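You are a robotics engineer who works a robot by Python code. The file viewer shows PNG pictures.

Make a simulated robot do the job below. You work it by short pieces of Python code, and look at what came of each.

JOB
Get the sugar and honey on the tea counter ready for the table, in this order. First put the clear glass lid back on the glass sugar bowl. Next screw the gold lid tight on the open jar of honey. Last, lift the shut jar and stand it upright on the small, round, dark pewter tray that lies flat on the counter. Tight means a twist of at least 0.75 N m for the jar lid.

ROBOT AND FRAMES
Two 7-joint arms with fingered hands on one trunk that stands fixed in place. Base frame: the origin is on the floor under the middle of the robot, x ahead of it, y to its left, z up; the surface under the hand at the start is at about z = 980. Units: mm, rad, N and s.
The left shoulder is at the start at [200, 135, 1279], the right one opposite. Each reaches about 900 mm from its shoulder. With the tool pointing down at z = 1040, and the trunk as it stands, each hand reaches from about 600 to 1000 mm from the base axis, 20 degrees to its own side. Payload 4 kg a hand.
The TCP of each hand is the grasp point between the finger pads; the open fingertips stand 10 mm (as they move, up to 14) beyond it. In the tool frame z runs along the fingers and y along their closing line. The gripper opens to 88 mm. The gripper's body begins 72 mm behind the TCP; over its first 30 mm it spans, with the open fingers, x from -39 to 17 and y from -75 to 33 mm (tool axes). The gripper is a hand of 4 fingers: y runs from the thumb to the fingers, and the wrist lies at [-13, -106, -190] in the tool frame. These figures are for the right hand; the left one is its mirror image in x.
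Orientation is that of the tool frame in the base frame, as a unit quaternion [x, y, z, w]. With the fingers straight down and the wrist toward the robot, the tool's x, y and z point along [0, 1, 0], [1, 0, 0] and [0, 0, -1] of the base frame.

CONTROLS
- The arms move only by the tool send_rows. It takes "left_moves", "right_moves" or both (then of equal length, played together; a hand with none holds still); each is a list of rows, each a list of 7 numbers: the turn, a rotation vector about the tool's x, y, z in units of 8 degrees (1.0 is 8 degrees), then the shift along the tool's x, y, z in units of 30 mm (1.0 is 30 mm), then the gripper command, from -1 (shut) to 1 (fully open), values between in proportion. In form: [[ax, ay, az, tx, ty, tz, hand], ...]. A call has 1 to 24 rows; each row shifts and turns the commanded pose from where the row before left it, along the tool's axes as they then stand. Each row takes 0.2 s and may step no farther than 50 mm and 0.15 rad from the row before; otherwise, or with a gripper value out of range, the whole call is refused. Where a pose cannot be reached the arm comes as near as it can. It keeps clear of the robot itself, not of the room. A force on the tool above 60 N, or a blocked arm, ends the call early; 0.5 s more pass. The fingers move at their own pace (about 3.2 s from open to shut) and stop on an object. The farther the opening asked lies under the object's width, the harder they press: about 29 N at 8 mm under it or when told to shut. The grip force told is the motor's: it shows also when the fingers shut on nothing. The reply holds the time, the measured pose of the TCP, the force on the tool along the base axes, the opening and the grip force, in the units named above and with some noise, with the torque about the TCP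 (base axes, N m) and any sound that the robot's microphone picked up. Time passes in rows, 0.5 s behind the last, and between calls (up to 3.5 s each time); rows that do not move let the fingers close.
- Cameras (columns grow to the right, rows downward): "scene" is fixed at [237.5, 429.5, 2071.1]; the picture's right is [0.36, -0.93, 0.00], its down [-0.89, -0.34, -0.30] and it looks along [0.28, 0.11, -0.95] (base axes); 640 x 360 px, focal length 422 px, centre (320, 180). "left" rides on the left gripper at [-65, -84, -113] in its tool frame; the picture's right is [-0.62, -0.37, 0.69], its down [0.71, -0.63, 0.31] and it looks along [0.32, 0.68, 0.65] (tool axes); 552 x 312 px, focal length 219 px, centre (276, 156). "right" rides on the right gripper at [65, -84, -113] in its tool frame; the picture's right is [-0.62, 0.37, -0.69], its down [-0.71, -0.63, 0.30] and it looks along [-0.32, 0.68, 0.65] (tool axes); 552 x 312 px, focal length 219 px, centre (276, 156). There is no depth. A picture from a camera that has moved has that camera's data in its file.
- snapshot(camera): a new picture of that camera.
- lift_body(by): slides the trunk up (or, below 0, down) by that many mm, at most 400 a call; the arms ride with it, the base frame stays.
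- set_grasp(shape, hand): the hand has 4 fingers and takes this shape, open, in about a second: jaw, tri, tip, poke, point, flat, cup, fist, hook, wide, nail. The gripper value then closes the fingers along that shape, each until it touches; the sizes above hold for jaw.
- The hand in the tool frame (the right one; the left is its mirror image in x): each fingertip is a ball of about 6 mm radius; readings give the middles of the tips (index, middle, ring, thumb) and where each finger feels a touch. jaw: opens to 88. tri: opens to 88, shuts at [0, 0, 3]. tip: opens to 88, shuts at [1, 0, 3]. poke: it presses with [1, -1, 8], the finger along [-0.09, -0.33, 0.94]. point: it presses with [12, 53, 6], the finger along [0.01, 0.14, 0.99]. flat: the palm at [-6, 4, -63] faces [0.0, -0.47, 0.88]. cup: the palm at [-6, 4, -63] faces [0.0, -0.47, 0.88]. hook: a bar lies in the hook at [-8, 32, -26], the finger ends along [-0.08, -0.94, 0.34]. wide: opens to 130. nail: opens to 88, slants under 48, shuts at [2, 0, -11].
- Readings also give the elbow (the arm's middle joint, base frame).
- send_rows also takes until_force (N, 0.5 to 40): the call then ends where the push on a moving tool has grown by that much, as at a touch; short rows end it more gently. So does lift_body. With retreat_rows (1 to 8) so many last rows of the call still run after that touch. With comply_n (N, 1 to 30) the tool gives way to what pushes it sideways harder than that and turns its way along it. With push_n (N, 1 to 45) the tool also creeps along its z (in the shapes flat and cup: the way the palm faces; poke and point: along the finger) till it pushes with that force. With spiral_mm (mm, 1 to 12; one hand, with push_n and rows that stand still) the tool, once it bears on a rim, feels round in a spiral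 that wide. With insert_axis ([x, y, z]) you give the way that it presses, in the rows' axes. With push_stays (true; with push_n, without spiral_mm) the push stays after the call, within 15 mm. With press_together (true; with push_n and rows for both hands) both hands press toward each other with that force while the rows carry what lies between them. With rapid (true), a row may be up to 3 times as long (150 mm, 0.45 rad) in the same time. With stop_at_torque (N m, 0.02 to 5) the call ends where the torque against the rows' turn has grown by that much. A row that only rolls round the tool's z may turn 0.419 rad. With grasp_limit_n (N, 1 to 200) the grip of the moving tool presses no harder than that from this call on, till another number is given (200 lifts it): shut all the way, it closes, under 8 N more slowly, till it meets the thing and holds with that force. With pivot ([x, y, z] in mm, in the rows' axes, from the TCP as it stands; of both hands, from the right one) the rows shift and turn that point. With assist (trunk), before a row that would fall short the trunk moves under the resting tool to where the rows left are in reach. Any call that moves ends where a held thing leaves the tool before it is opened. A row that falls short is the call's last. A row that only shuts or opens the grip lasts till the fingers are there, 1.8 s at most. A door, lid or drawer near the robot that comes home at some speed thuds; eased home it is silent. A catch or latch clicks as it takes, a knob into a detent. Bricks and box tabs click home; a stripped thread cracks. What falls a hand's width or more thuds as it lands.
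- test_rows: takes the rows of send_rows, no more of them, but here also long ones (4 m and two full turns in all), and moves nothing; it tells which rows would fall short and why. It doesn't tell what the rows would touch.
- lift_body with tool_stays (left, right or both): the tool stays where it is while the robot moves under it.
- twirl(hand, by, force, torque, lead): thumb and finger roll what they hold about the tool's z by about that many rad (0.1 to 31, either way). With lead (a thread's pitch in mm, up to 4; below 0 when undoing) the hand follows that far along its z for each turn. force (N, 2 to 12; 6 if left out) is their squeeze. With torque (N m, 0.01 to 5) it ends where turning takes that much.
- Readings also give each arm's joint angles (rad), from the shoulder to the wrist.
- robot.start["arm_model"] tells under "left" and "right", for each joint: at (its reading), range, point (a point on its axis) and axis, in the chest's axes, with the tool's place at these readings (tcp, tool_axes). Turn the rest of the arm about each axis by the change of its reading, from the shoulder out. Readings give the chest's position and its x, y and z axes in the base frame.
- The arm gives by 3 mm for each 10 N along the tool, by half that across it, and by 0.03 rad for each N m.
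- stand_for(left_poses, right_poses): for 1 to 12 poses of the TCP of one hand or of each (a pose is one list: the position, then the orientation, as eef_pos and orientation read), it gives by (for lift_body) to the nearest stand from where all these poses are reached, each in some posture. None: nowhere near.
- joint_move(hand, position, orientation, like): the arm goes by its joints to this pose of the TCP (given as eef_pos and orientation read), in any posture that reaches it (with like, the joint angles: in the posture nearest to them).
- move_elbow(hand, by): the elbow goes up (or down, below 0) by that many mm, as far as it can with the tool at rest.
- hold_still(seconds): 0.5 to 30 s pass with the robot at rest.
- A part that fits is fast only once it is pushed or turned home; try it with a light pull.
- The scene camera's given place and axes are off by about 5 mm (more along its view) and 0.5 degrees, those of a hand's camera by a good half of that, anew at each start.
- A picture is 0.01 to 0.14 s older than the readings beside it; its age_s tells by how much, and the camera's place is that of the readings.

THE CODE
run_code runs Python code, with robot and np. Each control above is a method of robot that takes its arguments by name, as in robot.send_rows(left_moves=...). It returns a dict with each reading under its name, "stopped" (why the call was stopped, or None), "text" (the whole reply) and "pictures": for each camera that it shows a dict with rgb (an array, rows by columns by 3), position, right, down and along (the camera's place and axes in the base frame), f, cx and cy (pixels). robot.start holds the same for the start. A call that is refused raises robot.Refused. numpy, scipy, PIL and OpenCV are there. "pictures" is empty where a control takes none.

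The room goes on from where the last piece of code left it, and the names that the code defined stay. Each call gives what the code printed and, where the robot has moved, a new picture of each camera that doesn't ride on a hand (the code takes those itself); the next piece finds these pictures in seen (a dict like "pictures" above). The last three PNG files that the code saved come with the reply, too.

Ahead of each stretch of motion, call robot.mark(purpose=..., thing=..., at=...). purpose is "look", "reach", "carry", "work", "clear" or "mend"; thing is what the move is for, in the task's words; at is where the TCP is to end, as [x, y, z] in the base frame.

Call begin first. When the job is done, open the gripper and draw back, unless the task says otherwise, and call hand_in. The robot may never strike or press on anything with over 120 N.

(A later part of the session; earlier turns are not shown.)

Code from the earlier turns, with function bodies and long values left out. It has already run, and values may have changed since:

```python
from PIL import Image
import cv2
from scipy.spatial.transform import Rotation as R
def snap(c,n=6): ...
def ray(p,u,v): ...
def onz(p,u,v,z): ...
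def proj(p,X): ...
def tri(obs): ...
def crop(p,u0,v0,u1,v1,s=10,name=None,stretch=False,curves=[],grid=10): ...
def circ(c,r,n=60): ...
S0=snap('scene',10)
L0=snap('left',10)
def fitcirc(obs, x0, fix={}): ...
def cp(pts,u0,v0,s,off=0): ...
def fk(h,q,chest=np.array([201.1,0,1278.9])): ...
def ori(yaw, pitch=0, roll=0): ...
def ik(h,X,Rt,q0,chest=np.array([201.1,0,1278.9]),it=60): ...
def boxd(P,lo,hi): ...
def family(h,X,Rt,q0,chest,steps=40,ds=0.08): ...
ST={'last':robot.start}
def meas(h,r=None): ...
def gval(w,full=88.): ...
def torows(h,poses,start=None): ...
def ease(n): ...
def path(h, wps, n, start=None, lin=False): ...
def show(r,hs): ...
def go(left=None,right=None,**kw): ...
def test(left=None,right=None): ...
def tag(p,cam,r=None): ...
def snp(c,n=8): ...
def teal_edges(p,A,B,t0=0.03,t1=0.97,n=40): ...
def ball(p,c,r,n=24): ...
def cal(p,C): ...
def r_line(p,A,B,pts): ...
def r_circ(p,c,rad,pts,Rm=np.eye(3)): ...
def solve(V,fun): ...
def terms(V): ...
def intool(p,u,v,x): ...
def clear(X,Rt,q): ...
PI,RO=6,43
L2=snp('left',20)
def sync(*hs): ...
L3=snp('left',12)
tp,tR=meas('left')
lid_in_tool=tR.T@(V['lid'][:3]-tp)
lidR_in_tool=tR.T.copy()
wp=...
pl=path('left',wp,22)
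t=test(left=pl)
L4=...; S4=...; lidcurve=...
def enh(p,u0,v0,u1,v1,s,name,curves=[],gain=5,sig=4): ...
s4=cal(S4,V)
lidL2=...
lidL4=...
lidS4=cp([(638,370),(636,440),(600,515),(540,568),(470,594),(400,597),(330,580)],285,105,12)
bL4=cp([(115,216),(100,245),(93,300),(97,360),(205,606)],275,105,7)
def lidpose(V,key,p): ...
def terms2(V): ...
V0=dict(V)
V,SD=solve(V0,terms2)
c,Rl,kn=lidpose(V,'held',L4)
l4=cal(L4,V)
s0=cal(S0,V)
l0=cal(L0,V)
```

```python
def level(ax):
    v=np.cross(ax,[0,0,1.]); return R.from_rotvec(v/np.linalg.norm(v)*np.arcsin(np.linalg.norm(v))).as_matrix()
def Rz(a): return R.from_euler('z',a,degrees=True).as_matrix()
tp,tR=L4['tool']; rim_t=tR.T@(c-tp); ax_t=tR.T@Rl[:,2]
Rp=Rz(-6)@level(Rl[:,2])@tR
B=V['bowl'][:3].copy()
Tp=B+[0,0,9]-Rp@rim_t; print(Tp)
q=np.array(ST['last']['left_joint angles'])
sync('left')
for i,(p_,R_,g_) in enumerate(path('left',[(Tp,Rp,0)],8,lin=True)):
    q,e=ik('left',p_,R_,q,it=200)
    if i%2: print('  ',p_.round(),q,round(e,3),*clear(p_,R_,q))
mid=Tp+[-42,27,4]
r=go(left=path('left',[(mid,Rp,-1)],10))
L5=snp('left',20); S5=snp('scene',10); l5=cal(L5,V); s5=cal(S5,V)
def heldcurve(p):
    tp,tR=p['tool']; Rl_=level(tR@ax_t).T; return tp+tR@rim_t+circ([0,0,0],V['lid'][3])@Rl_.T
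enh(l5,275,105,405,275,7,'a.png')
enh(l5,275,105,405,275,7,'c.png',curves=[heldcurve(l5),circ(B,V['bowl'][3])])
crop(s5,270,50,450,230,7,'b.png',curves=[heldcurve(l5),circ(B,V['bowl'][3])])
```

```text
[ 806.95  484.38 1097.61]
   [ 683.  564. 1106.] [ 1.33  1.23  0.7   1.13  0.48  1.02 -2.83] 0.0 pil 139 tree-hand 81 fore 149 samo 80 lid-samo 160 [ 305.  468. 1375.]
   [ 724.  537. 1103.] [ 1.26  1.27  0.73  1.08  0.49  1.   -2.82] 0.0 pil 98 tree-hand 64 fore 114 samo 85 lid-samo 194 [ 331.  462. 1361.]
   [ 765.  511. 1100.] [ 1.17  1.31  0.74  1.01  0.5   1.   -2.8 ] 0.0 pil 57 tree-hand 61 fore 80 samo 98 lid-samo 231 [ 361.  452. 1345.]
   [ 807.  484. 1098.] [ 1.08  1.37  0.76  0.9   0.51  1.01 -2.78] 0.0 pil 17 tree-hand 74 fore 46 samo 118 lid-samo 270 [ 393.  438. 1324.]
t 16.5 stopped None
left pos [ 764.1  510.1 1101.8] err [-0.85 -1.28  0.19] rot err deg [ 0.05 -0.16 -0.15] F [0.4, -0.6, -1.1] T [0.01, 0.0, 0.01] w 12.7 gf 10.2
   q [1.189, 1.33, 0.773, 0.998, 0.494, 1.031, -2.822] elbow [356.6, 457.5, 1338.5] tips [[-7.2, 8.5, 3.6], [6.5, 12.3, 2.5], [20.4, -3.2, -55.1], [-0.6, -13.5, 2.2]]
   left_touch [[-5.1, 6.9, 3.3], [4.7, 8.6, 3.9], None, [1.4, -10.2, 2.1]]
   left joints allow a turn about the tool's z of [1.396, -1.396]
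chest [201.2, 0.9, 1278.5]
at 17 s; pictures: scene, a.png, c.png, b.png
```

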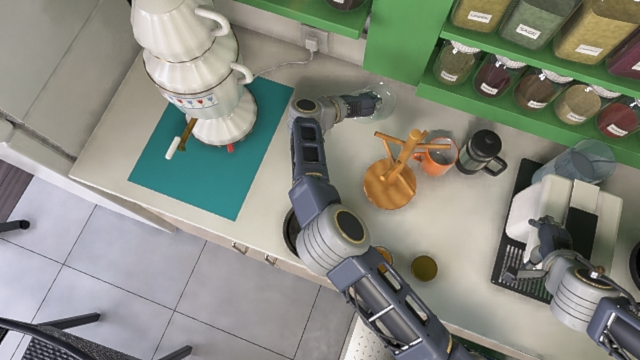

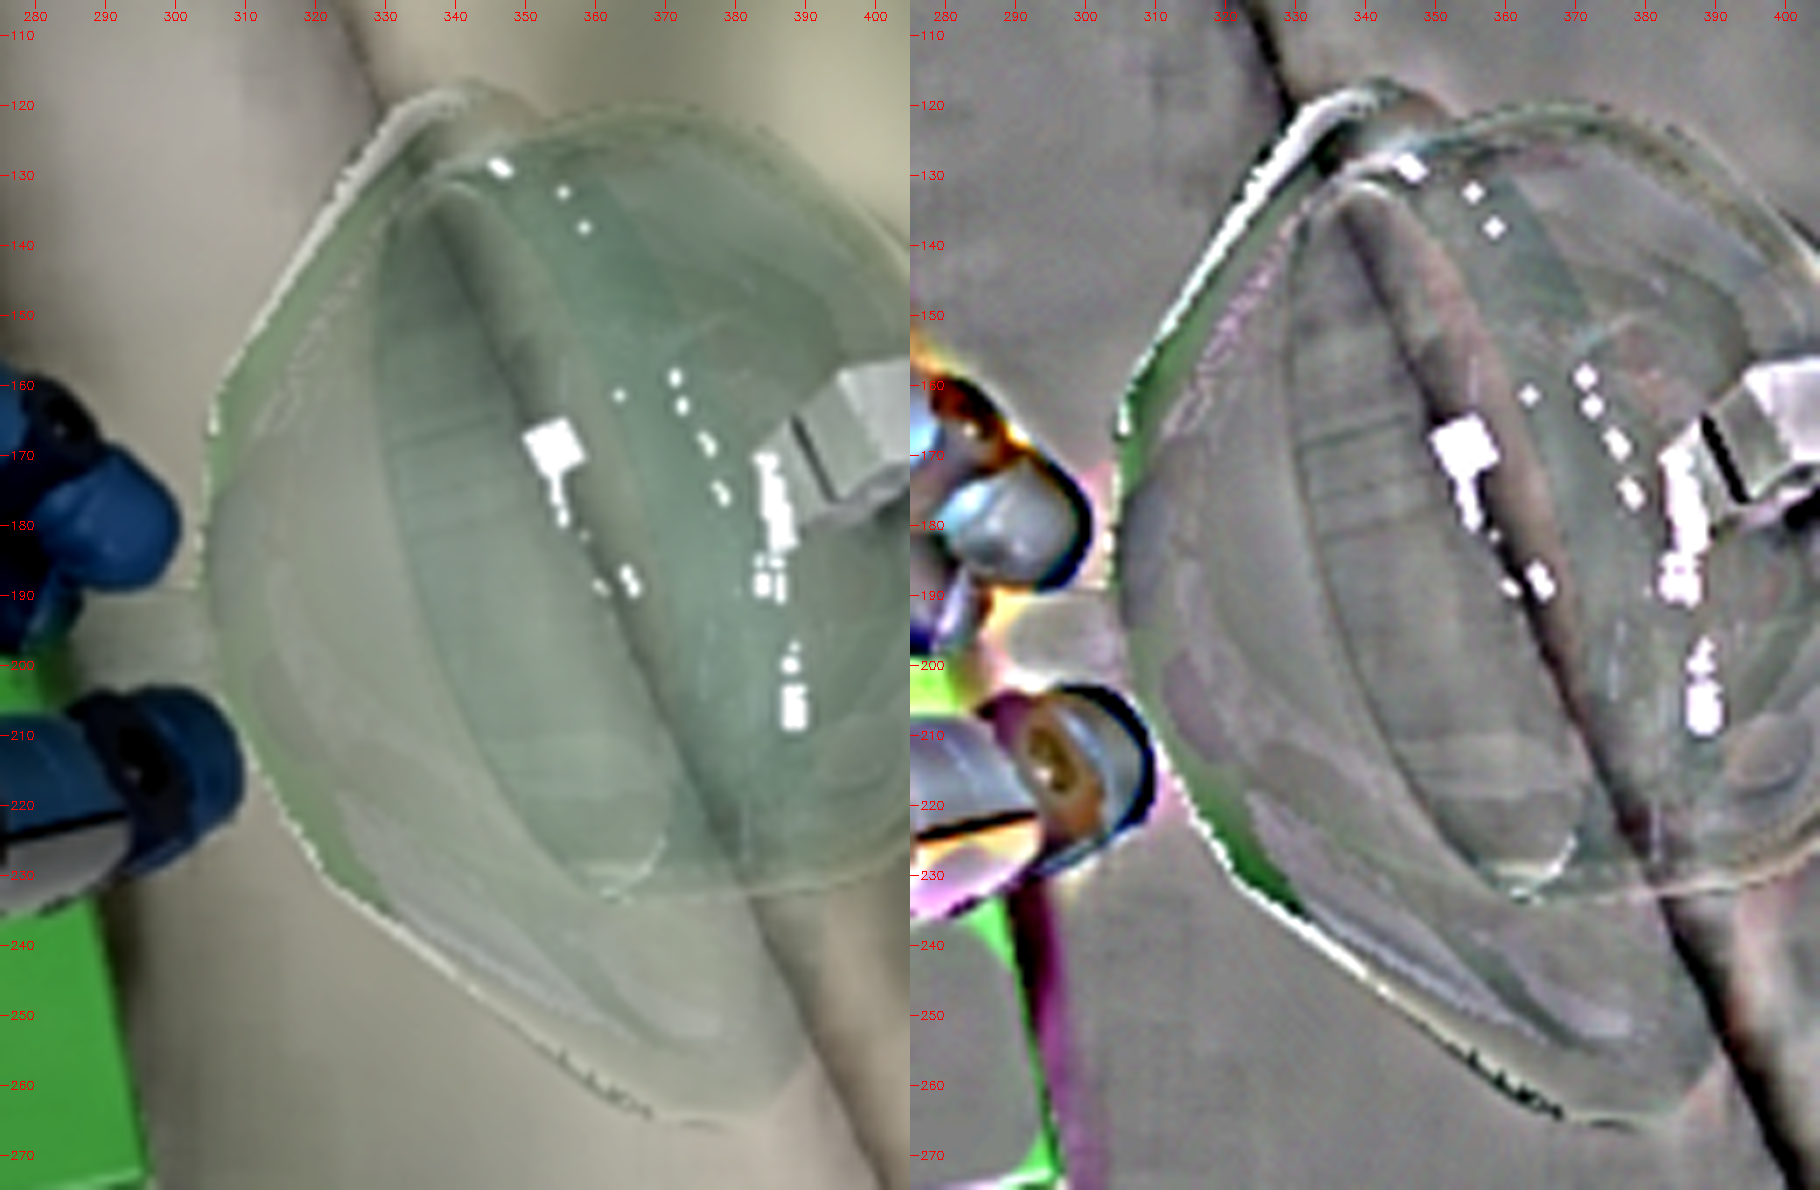

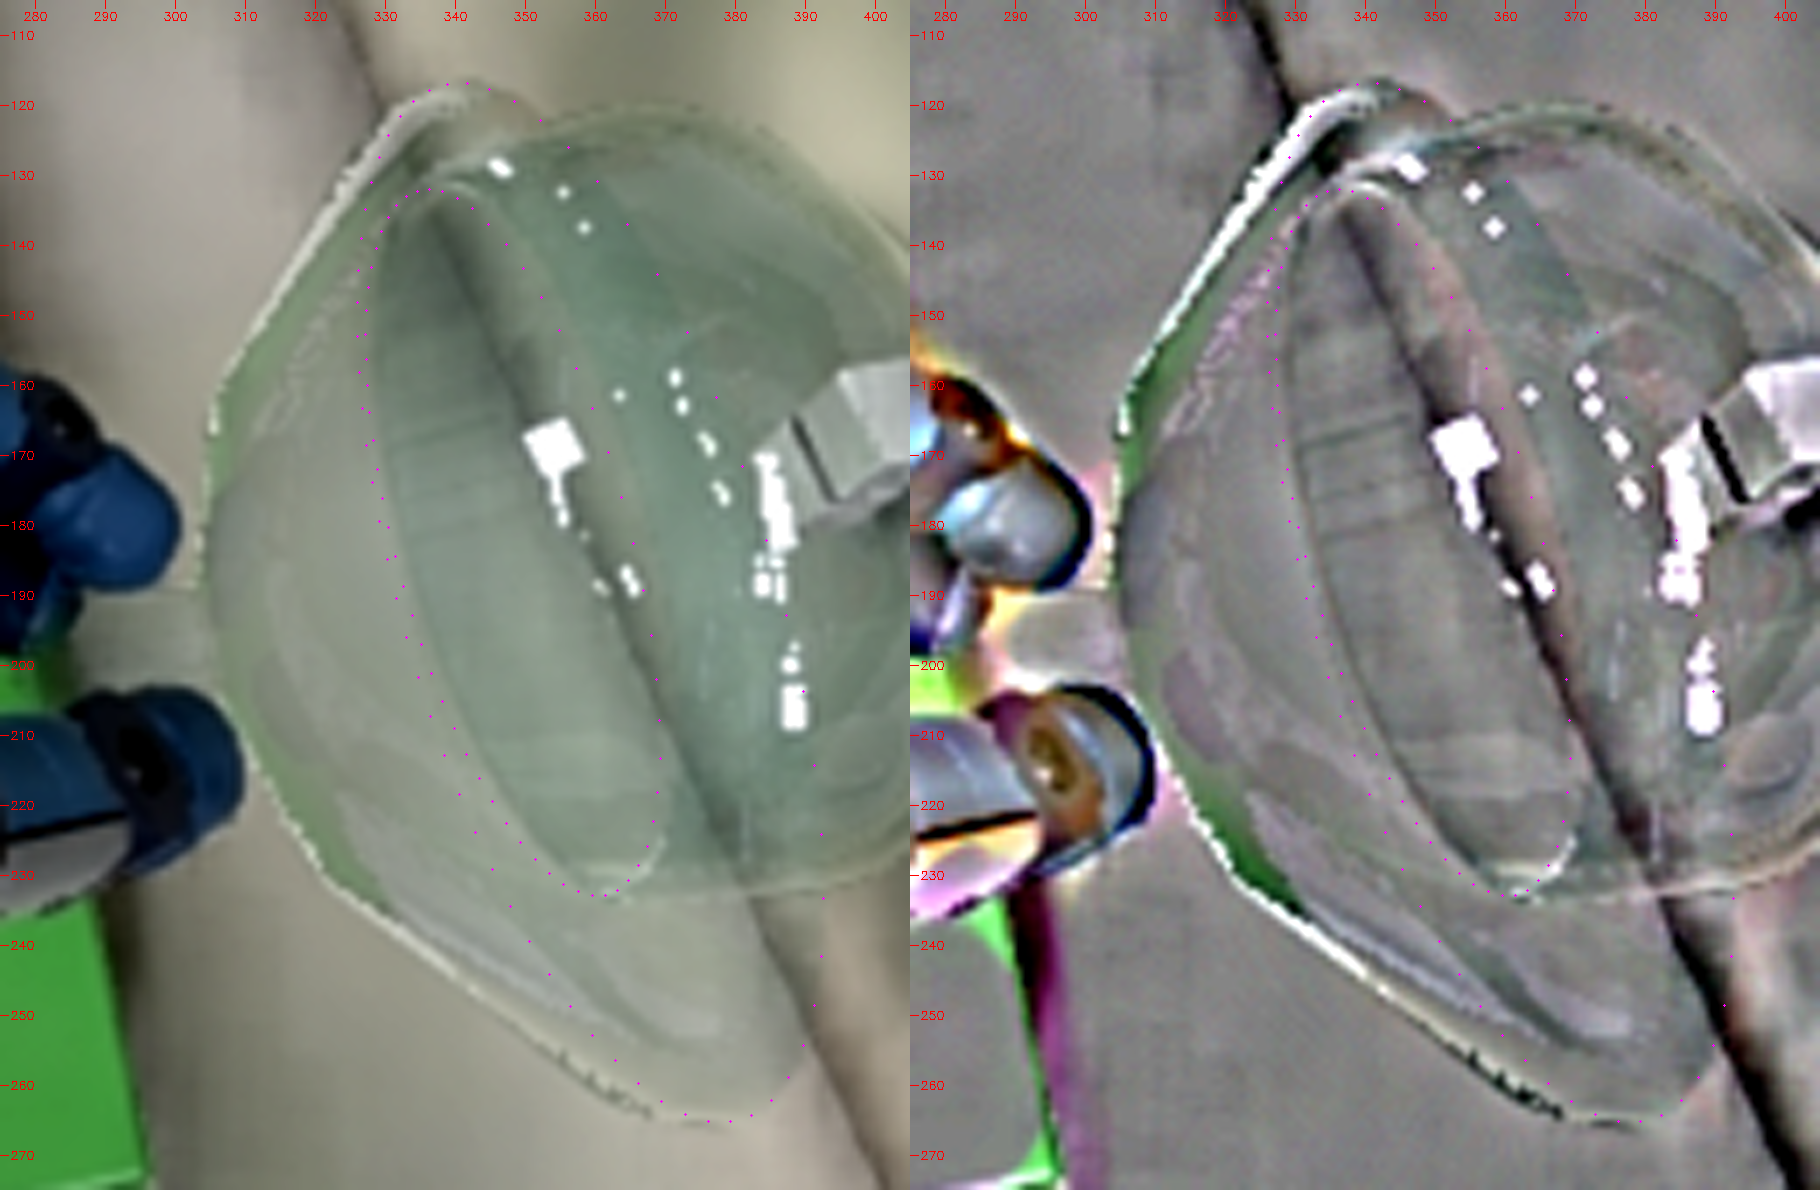

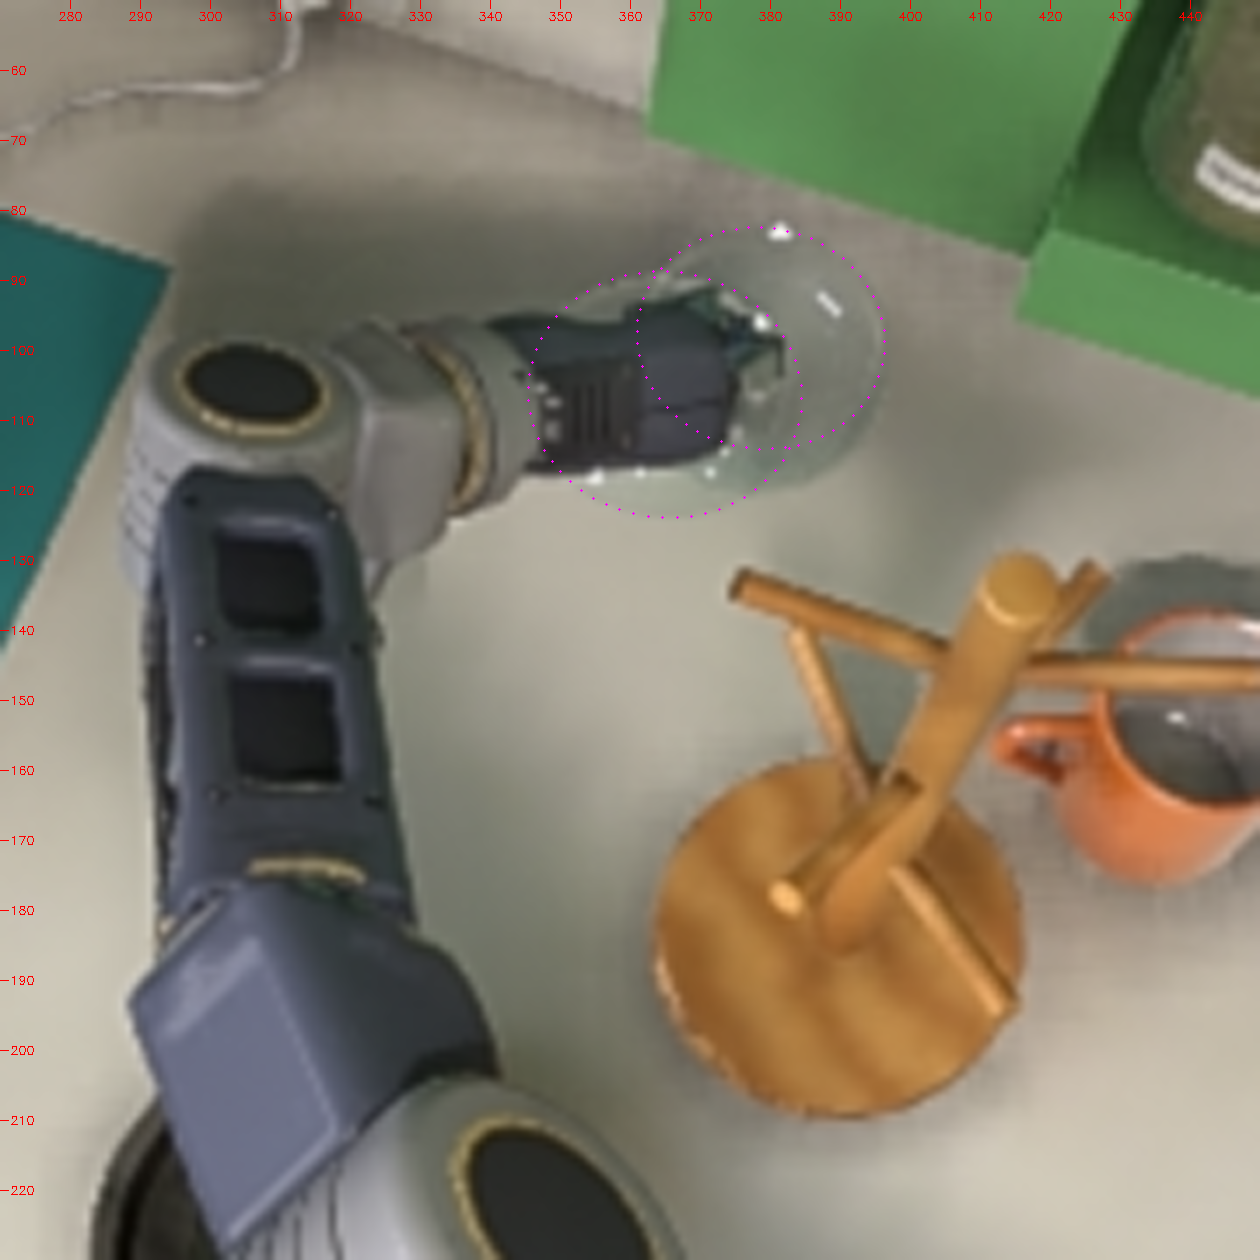

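```python
lidL5=cp([(470,79),(512,94),(545,118),(600,178),(640,238),(678,308),(812,1000),(805,1060),(775,1108),(720,1127)],275,105,7)
bL5=cp([(440,182),(400,208),(381,270),(374,350),(383,460),(405,570),(440,675),(485,770),(530,838),(575,885),(615,900),(655,865),(668,810),(655,690),(625,510),(580,365),(535,260),(490,198)],275,105,7)
bL5=bL5[:12]+bL5[-3:]
def terms3(V):
    o=terms2(V); l5=cal(L5,V); j=V['lid']
    c,Rl,kn=lidpose(V,'held5',L5)
    o+=[r_circ(l5,c,j[3],lidL5,Rl)/.8,(V['held5'][:3]-V['held'][:3])/.5]
    j=V['bowl']; o+=[r_circ(l5,j[:3],j[3],bL5)/.9]
    return o
V0=dict(V); V0['held5']=[*V['held'][:3],0,0]
V,SD=solve(V0,terms3)
for kk in V: print(kk,V[kk],SD[kk])
print([round(float(np.sqrt(np.mean(np.square(t)))),2) for t in terms3(V)])
c,Rl,kn=lidpose(V,'held5',L5); print(c,kn,Rl[:,2])
tp,tR=L5['tool']; rim_t=tR.T@(c-tp); ax_t=tR.T@Rl[:,2]
B=V['bowl'][:3].copy()
if abs(B[0]-812)<5 and abs(B[1]-484)<4 and Rl[2,2]>0.997:
    Rp=level(Rl[:,2])@tR; Tp=B+[0,0,5]-Rp@rim_t; print(Tp)
    sync('left')
    r=go(left=path('left',[(Tp+[-6,4,3],Rp,-1),(Tp,Rp,-1)],7))
    L6=snp('left',20); S6=snp('scene',10); l6=cal(L6,V); s6=cal(S6,V)
    enh(l6,295,100,445,285,6,'a.png')
    enh(l6,295,100,445,285,6,'c.png',curves=[heldcurve(l6),circ(B,V['bowl'][3])])
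    enh(s6,345,65,415,130,12,'b.png')
```

```text
scene [ 3.66 -0.83 -4.33  0.35  0.39 -0.15] [5.42 4.21 3.3  0.22 0.27 0.14]
left [-1.64 -2.05 -1.91 -0.1   0.19 -0.07] [0.49 0.75 0.82 0.09 0.07 0.08]
right [ 0. -0. -0.  0.  0.  0.] [2.5 2.5 2.5 0.3 0.3 0.3]
mat [580.22 885.76 981.36 210.21 160.79  -0.09] [1.45 1.06 0.73 0.8  0.61 0.31]
jar [ 395.33  349.61 1071.18   30.71] [1.7  1.07 1.98 0.29]
lid [341.71 886.17 979.16  51.72] [1.01 1.1  0.97 0.48]
knob [ 341.11  886.31 1028.56 1015.8  1035.92] [1.14 1.21 0.84 0.9  0.64]
bowl [ 811.55  484.57 1041.22   48.24] [1.79 0.86 0.95 0.54]
pil [ 839.67  546.98 1109.07] [3.38 1.48 2.68]
held [5.45 1.65 1.72 4.01 7.19] [0.86 0.88 1.62 0.59 0.9 ]
held5 [5.1  1.61 1.73 0.85 0.56] [0.87 0.92 1.66 0.8  1.03]
[0.6, 0.61, 0.0, 0.08, 0.16, 0.17, 0.13, 0.14, 0.51, 0.22, 0.13, 0.3, 0.26, 1.62, 0.48, 0.65, 1.24, 0.62, 0.83, 0.44, 0.38, 1.41, 0.44, 0.51, 0.46, 0.1, 0.11, 0.5, 0.33, 0.43, 0.37, 0.28, 0.72, 0.37, 0.41, 0.58]
[ 768.39  510.66 1055.36] [ 768.88  509.92 1104.76] [ 0.01 -0.01  1.  ]
[ 806.8   484.7  1092.61]
t 18.3 stopped None
left pos [ 807.5  485.6 1092.5] err [ 0.7   0.9  -0.11] rot err deg [-0.01 -0.17  0.15] F [-1.0, 0.5, -0.6] T [-0.01, 0.04, -0.01] w 12.8 gf 10.2
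   q [1.089, 1.388, 0.784, 0.901, 0.499, 1.009, -2.791] elbow [389.9, 439.5, 1318.1] tips [[-7.2, 8.5, 3.6], [7.6, 12.1, 2.8], [20.4, -3.2, -55.1], [-0.6, -13.5, 2.2]]
   left_touch [[-6.0, 6.2, 2.7], [5.9, 9.2, 3.4], None, [0.6, -10.2, 1.6]]
   left joints allow a turn about the tool's z of [1.222, -1.396]
chest [201.2, 0.9, 1278.5]
at 18 s; pictures: scene, a.png, c.png, b.png
```

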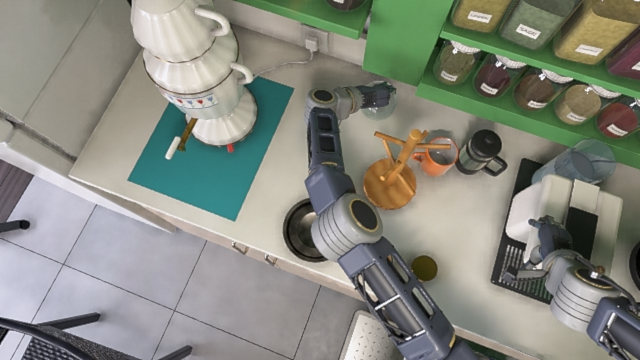

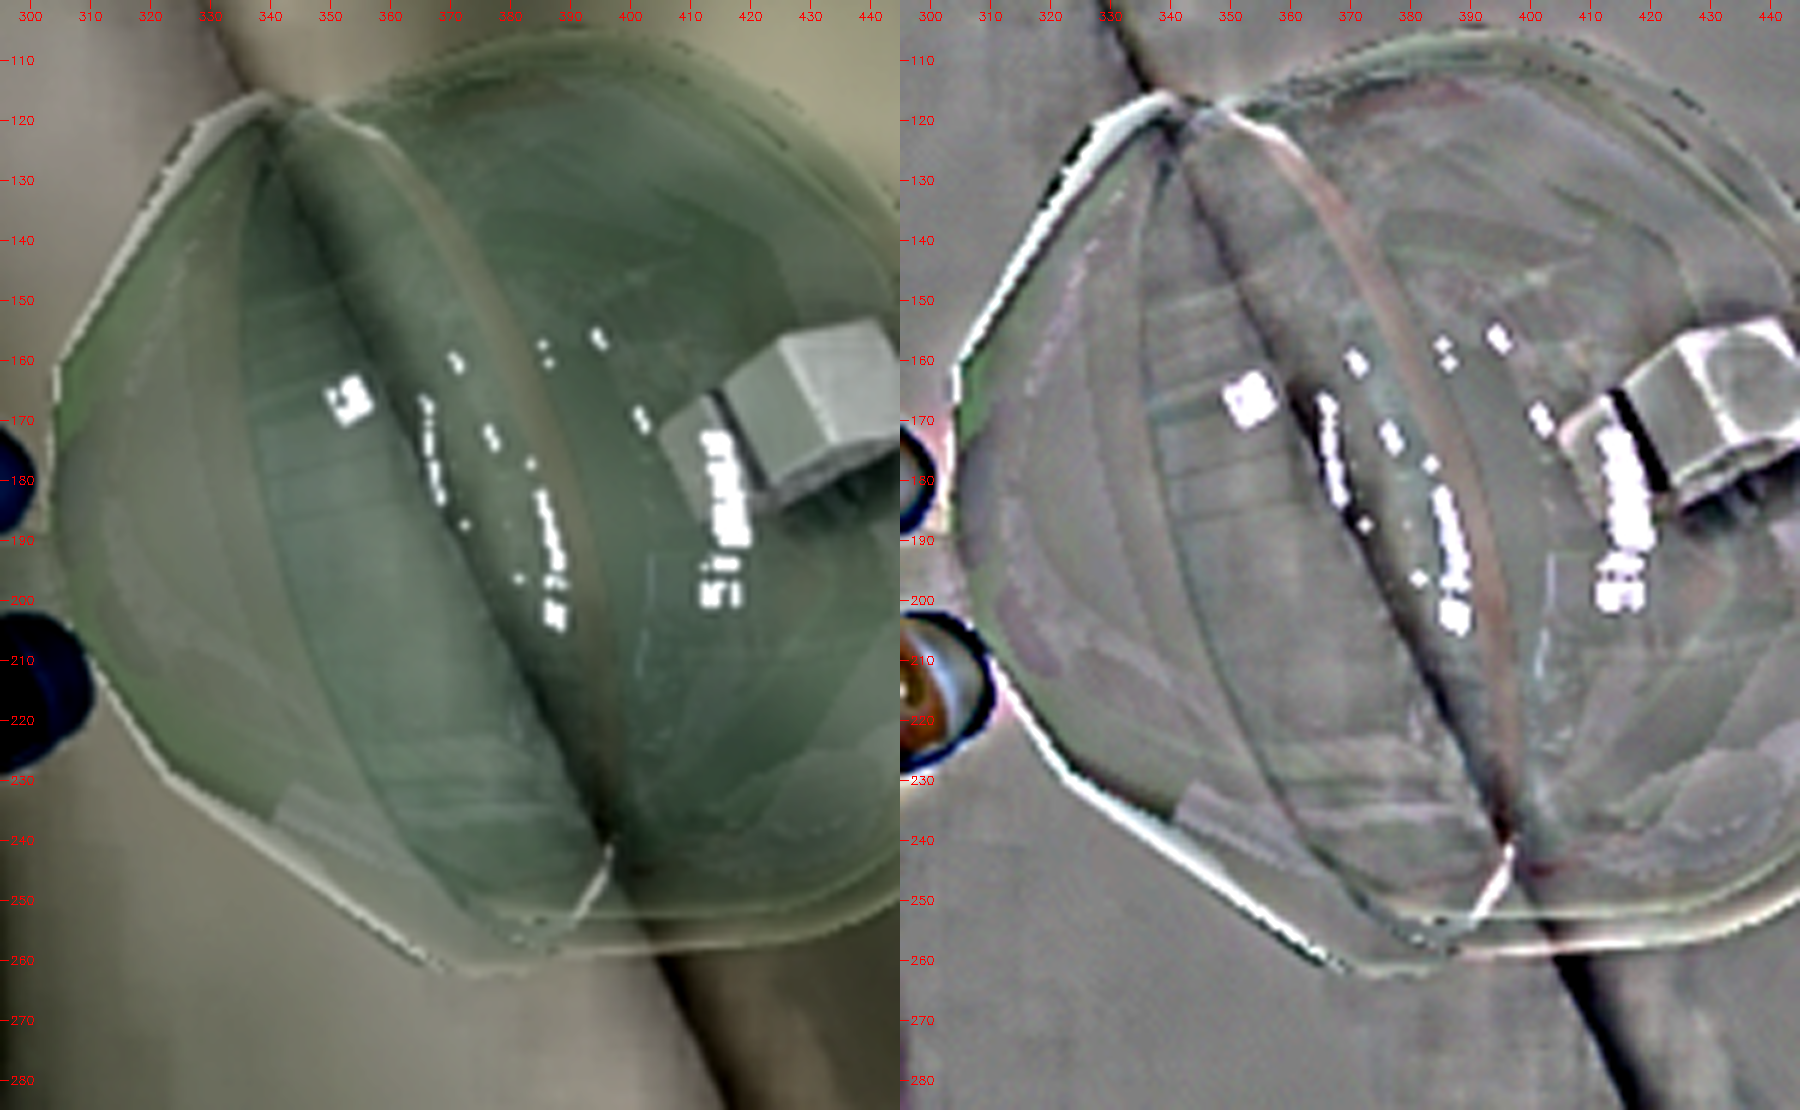

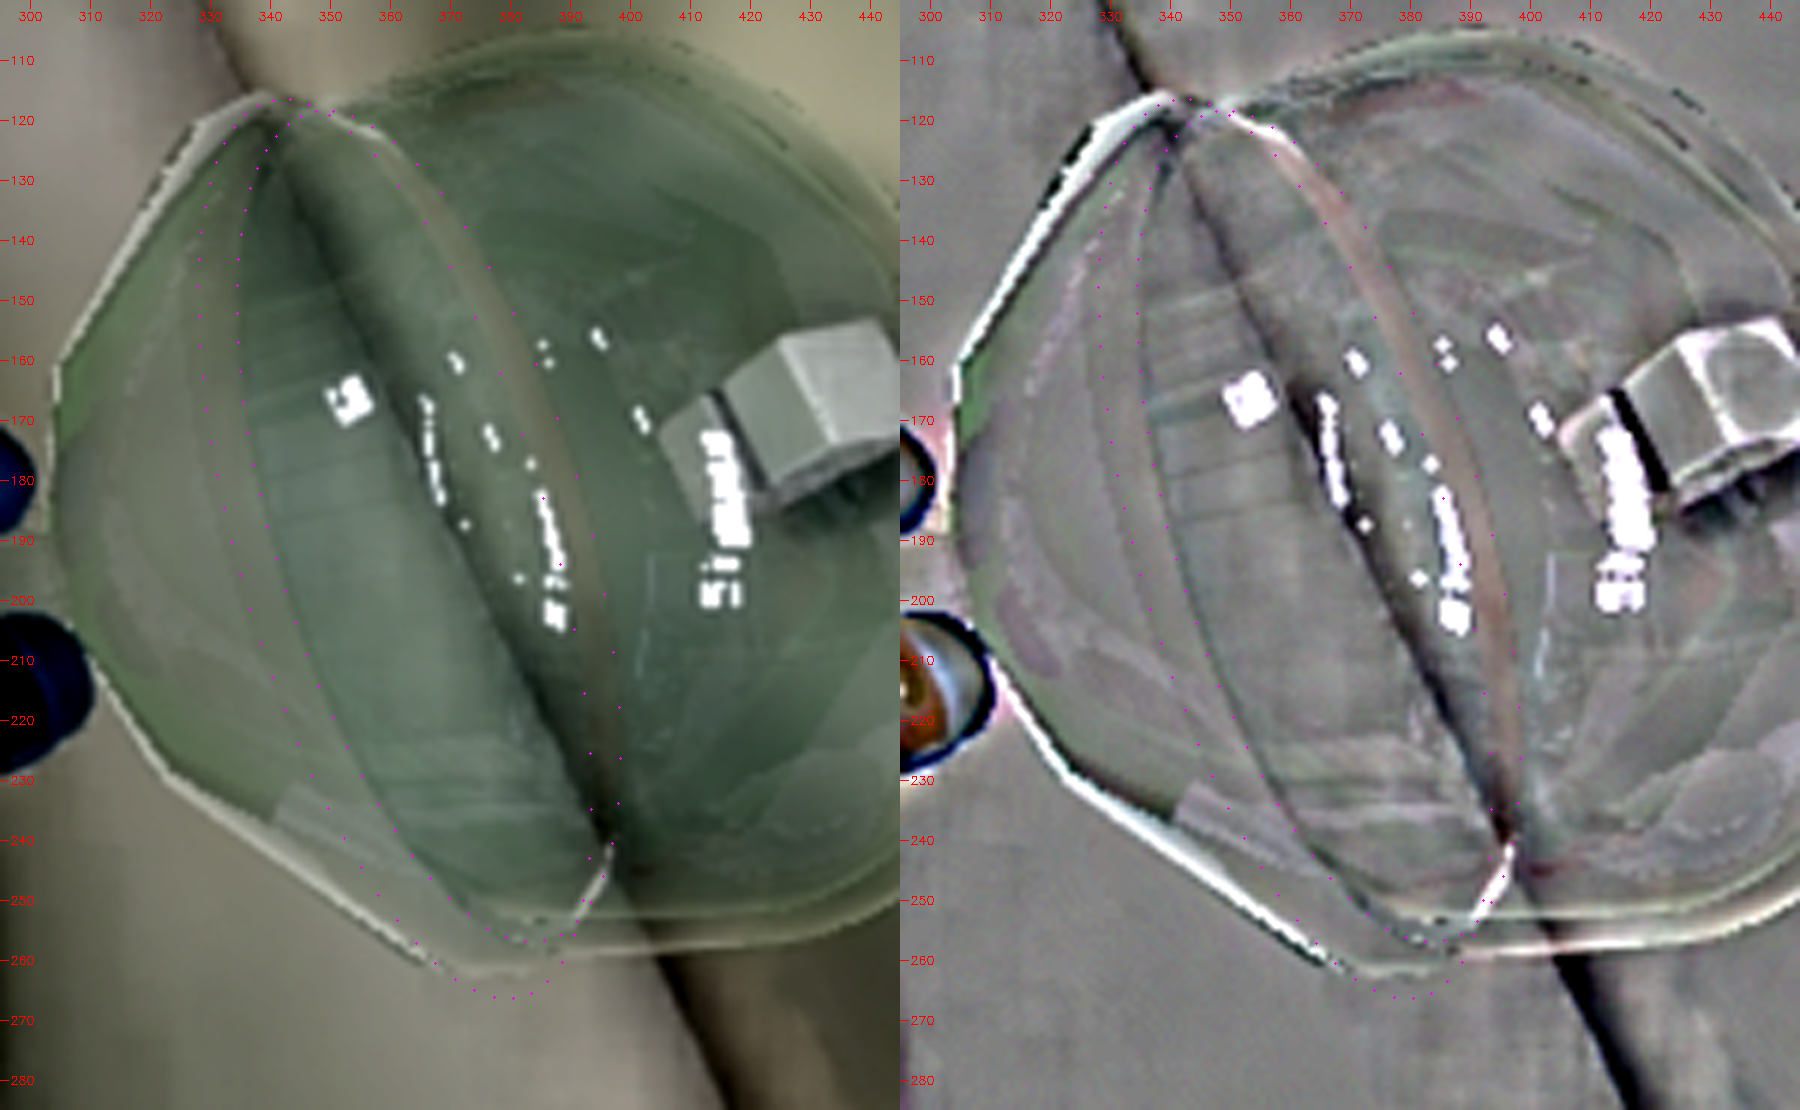

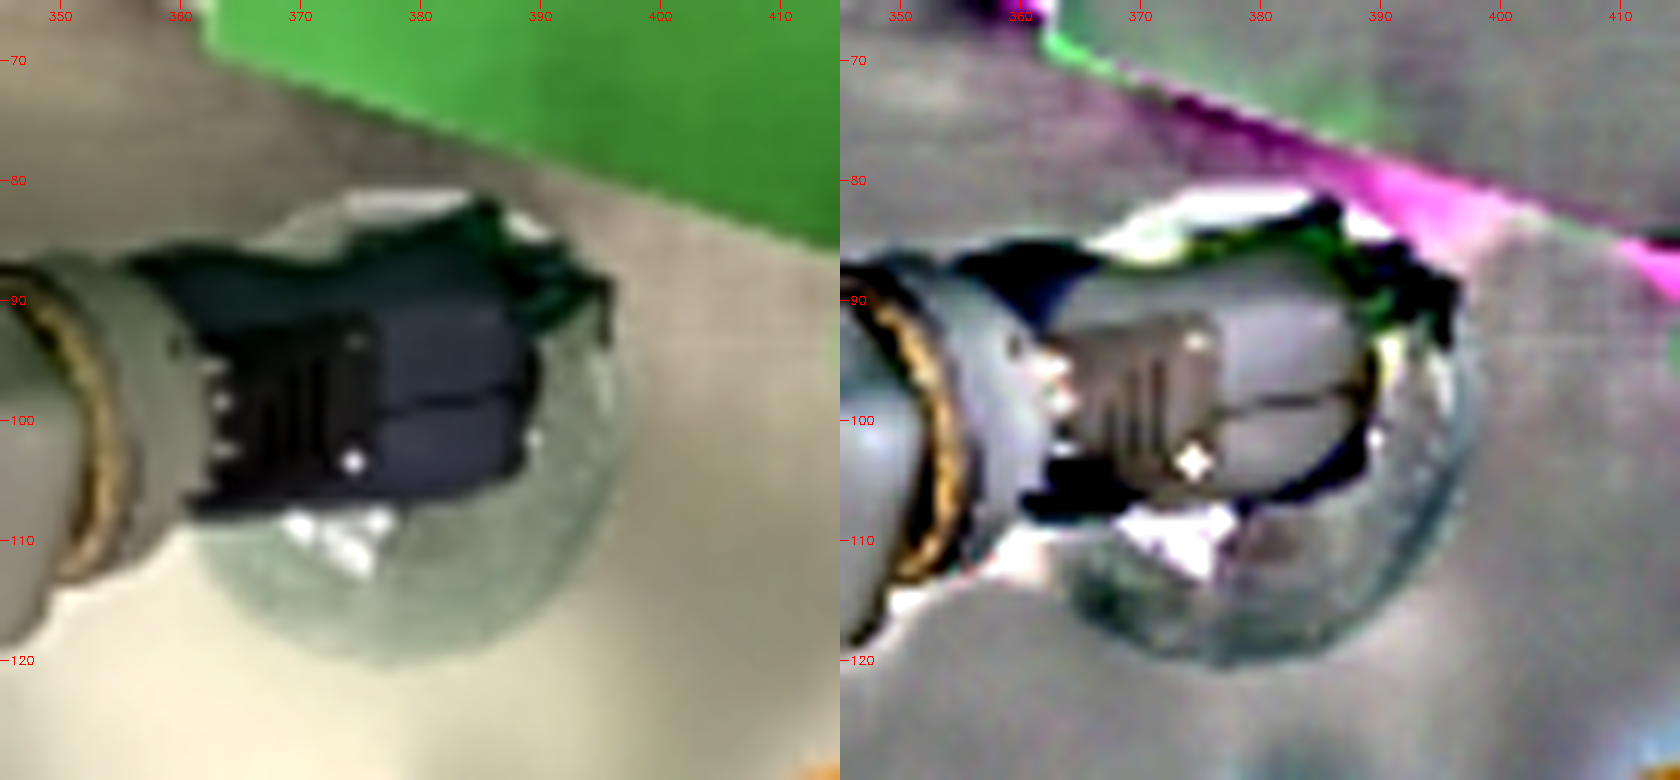

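```python
lidL6=cp([(275,93),(378,155),(420,215),(465,295),(510,400),(545,490),(572,580),(590,680),(597,770),(540,957),(500,974),(187,270),(190,370),(205,490),(235,620)],295,100,6)
bL6=cp([(258,170),(240,260),(243,380),(268,520),(305,650),(360,780),(420,880),(480,935),(530,948),(575,925),(614,850),(620,720),(605,580),(565,440),(510,305),(445,195),(380,135)],295,100,6)
def terms4(V):
    o=terms3(V); l6=cal(L6,V); j=V['lid']
    c,Rl,kn=lidpose(V,'held6',L6)
    o+=[r_circ(l6,c,j[3],lidL6,Rl)/.8,(V['held6'][:3]-V['held'][:3])/.6]
    j=V['bowl']; o+=[r_circ(l6,j[:3],j[3],bL6)/.9]
    return o
V0=dict(V); V0['held6']=[*V['held'][:3],0,0]
V,SD=solve(V0,terms4)
for kk in ['lid','bowl','held6']: print(kk,V[kk],SD[kk])
print([round(float(np.sqrt(np.mean(np.square(t)))),2) for t in terms4(V)][-8:])
c,Rl,kn=lidpose(V,'held6',L6); print(c,kn,Rl[:,2])
tp,tR=L6['tool']; rim_t=tR.T@(c-tp); ax_t=tR.T@Rl[:,2]; B=V['bowl'][:3].copy()
l6=cal(L6,V)
enh(l6,295,100,445,285,6,'c.png',curves=[heldcurve(l6),circ(B,V['bowl'][3])])
```

```text
lid [341.6  886.01 979.25  51.54] [0.99 1.04 0.89 0.44]
bowl [ 811.    485.01 1041.56   48.13] [1.5  0.72 0.82 0.53]
held6 [ 5.08  2.18  1.76 -1.9  -1.16] [0.87 0.89 1.36 0.47 0.53]
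[0.37, 0.74, 0.36, 0.37, 0.6, 0.73, 0.47, 0.53]
[ 813.35  483.29 1046.29] [ 812.35  484.93 1095.61] [-0.02  0.03  1.  ]
at 18 s; pictures: c.png
```

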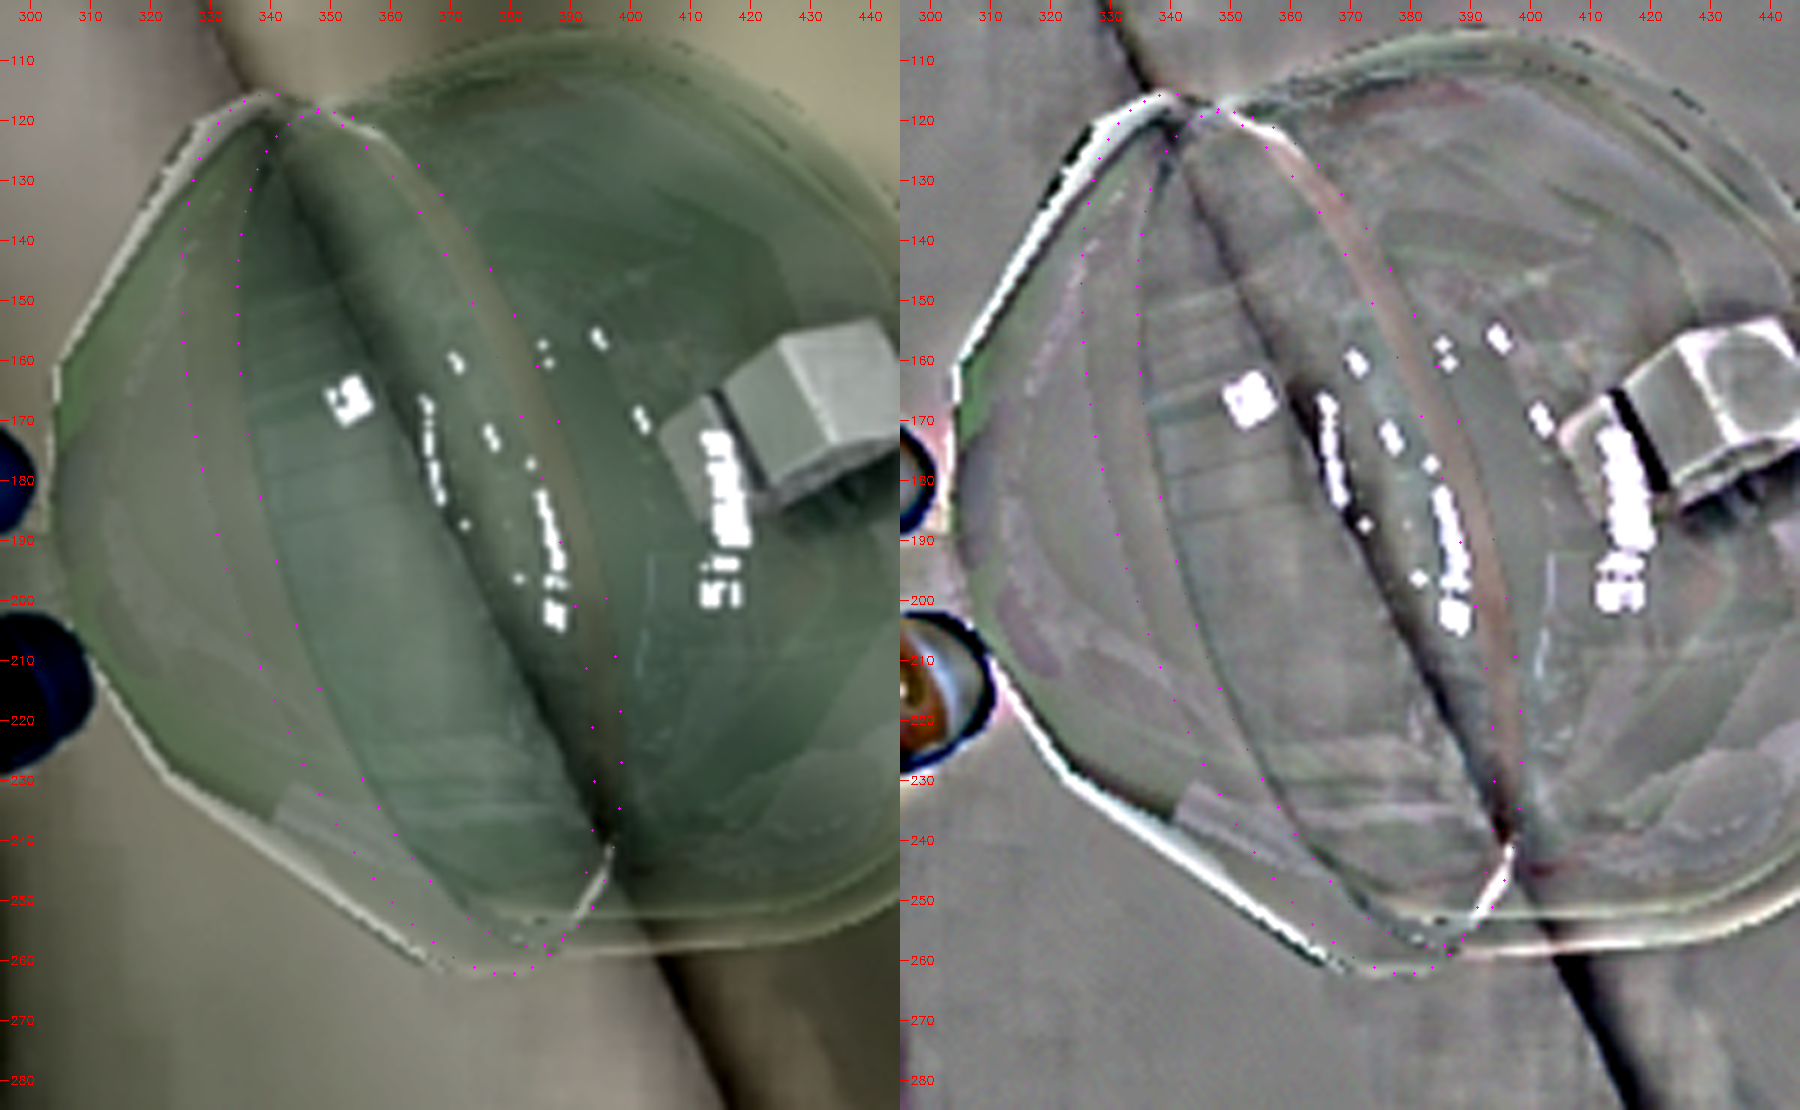

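```python
sync('left')
Rp=level(Rl[:,2])@tR; T0=B-Rp@rim_t
pl=[(T0+[0,0,dz],Rp,-1) for dz in [4,3,1.5,0,-1.5,-3,-4.5,-6,-7.5,-9]]
r=go(left=pl,until_force=3)
print(T0, r['text'][:300])
L7=snp('left',20); S7=snp('scene',10); l7=cal(L7,V); s7=cal(S7,V)
enh(l7,290,95,440,280,6,'a.png')
enh(l7,290,95,440,280,6,'c.png',curves=[heldcurve(l7),circ(B,V['bowl'][3])])
```

```text
t 20.4 stopped stopped in row 8 (left hand): the force on the tool changed by as much as was asked; the commanded pose now lies on the row's line, as far along as the tool got
left pos [ 805.7  485.3 1087.8] err [-0.39 -0.49  8.87] rot err deg [-0.28  0.32 -0.09] F [-1.3, 0.3, -0.2] T [0.02, 0.02, -0.02] w 12.6 gf 10.2
   q [1.08, 1.381, 0.766, 0.906, 0.482, 0.991, -2.789] elbow [389.5, 437.4, 1321.1] tips [[-7.2, 8.5, 3.6], [7.6, 12.1, 2.8], [20.4, -3.2, -55.1], [0.3, -12.5, 1.8]]
   left_touch [[-4.6, 5.8, 3.4], [6.1, 9.6, 3.6], None, [0.5, -9.0, 2.5]]
   left joints allow a turn about the tool's z of [1.396, -1.396]
   stopped in row 8 (left hand) the force on the tool changed by as much as was asked; the commanded pose now lies on the row's line, as far along as the tool got
chest [201.2, 0.9, 1278.5]
[ 806.09  485.79 1087.93] t: 20.4
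left_eef_pos: [805.7, 485.3, 1087.8]
left_orientation: [0.902, 0.121, 0.411, 0.05]
left_contact_force: [-1.3, 0.3, -0.2]
left_ft_torque: [0.02, 0.02, -0.02]
left_gripper_width: 12.6
left_gripper_force: 10.2
left_shape: tri
left_fingertips: [[-7.2, 8.5, 3.6], [7.6, 12.1, 2.8], [20.4, -3.2, -5
at 20 s; pictures: scene, a.png, c.png
```

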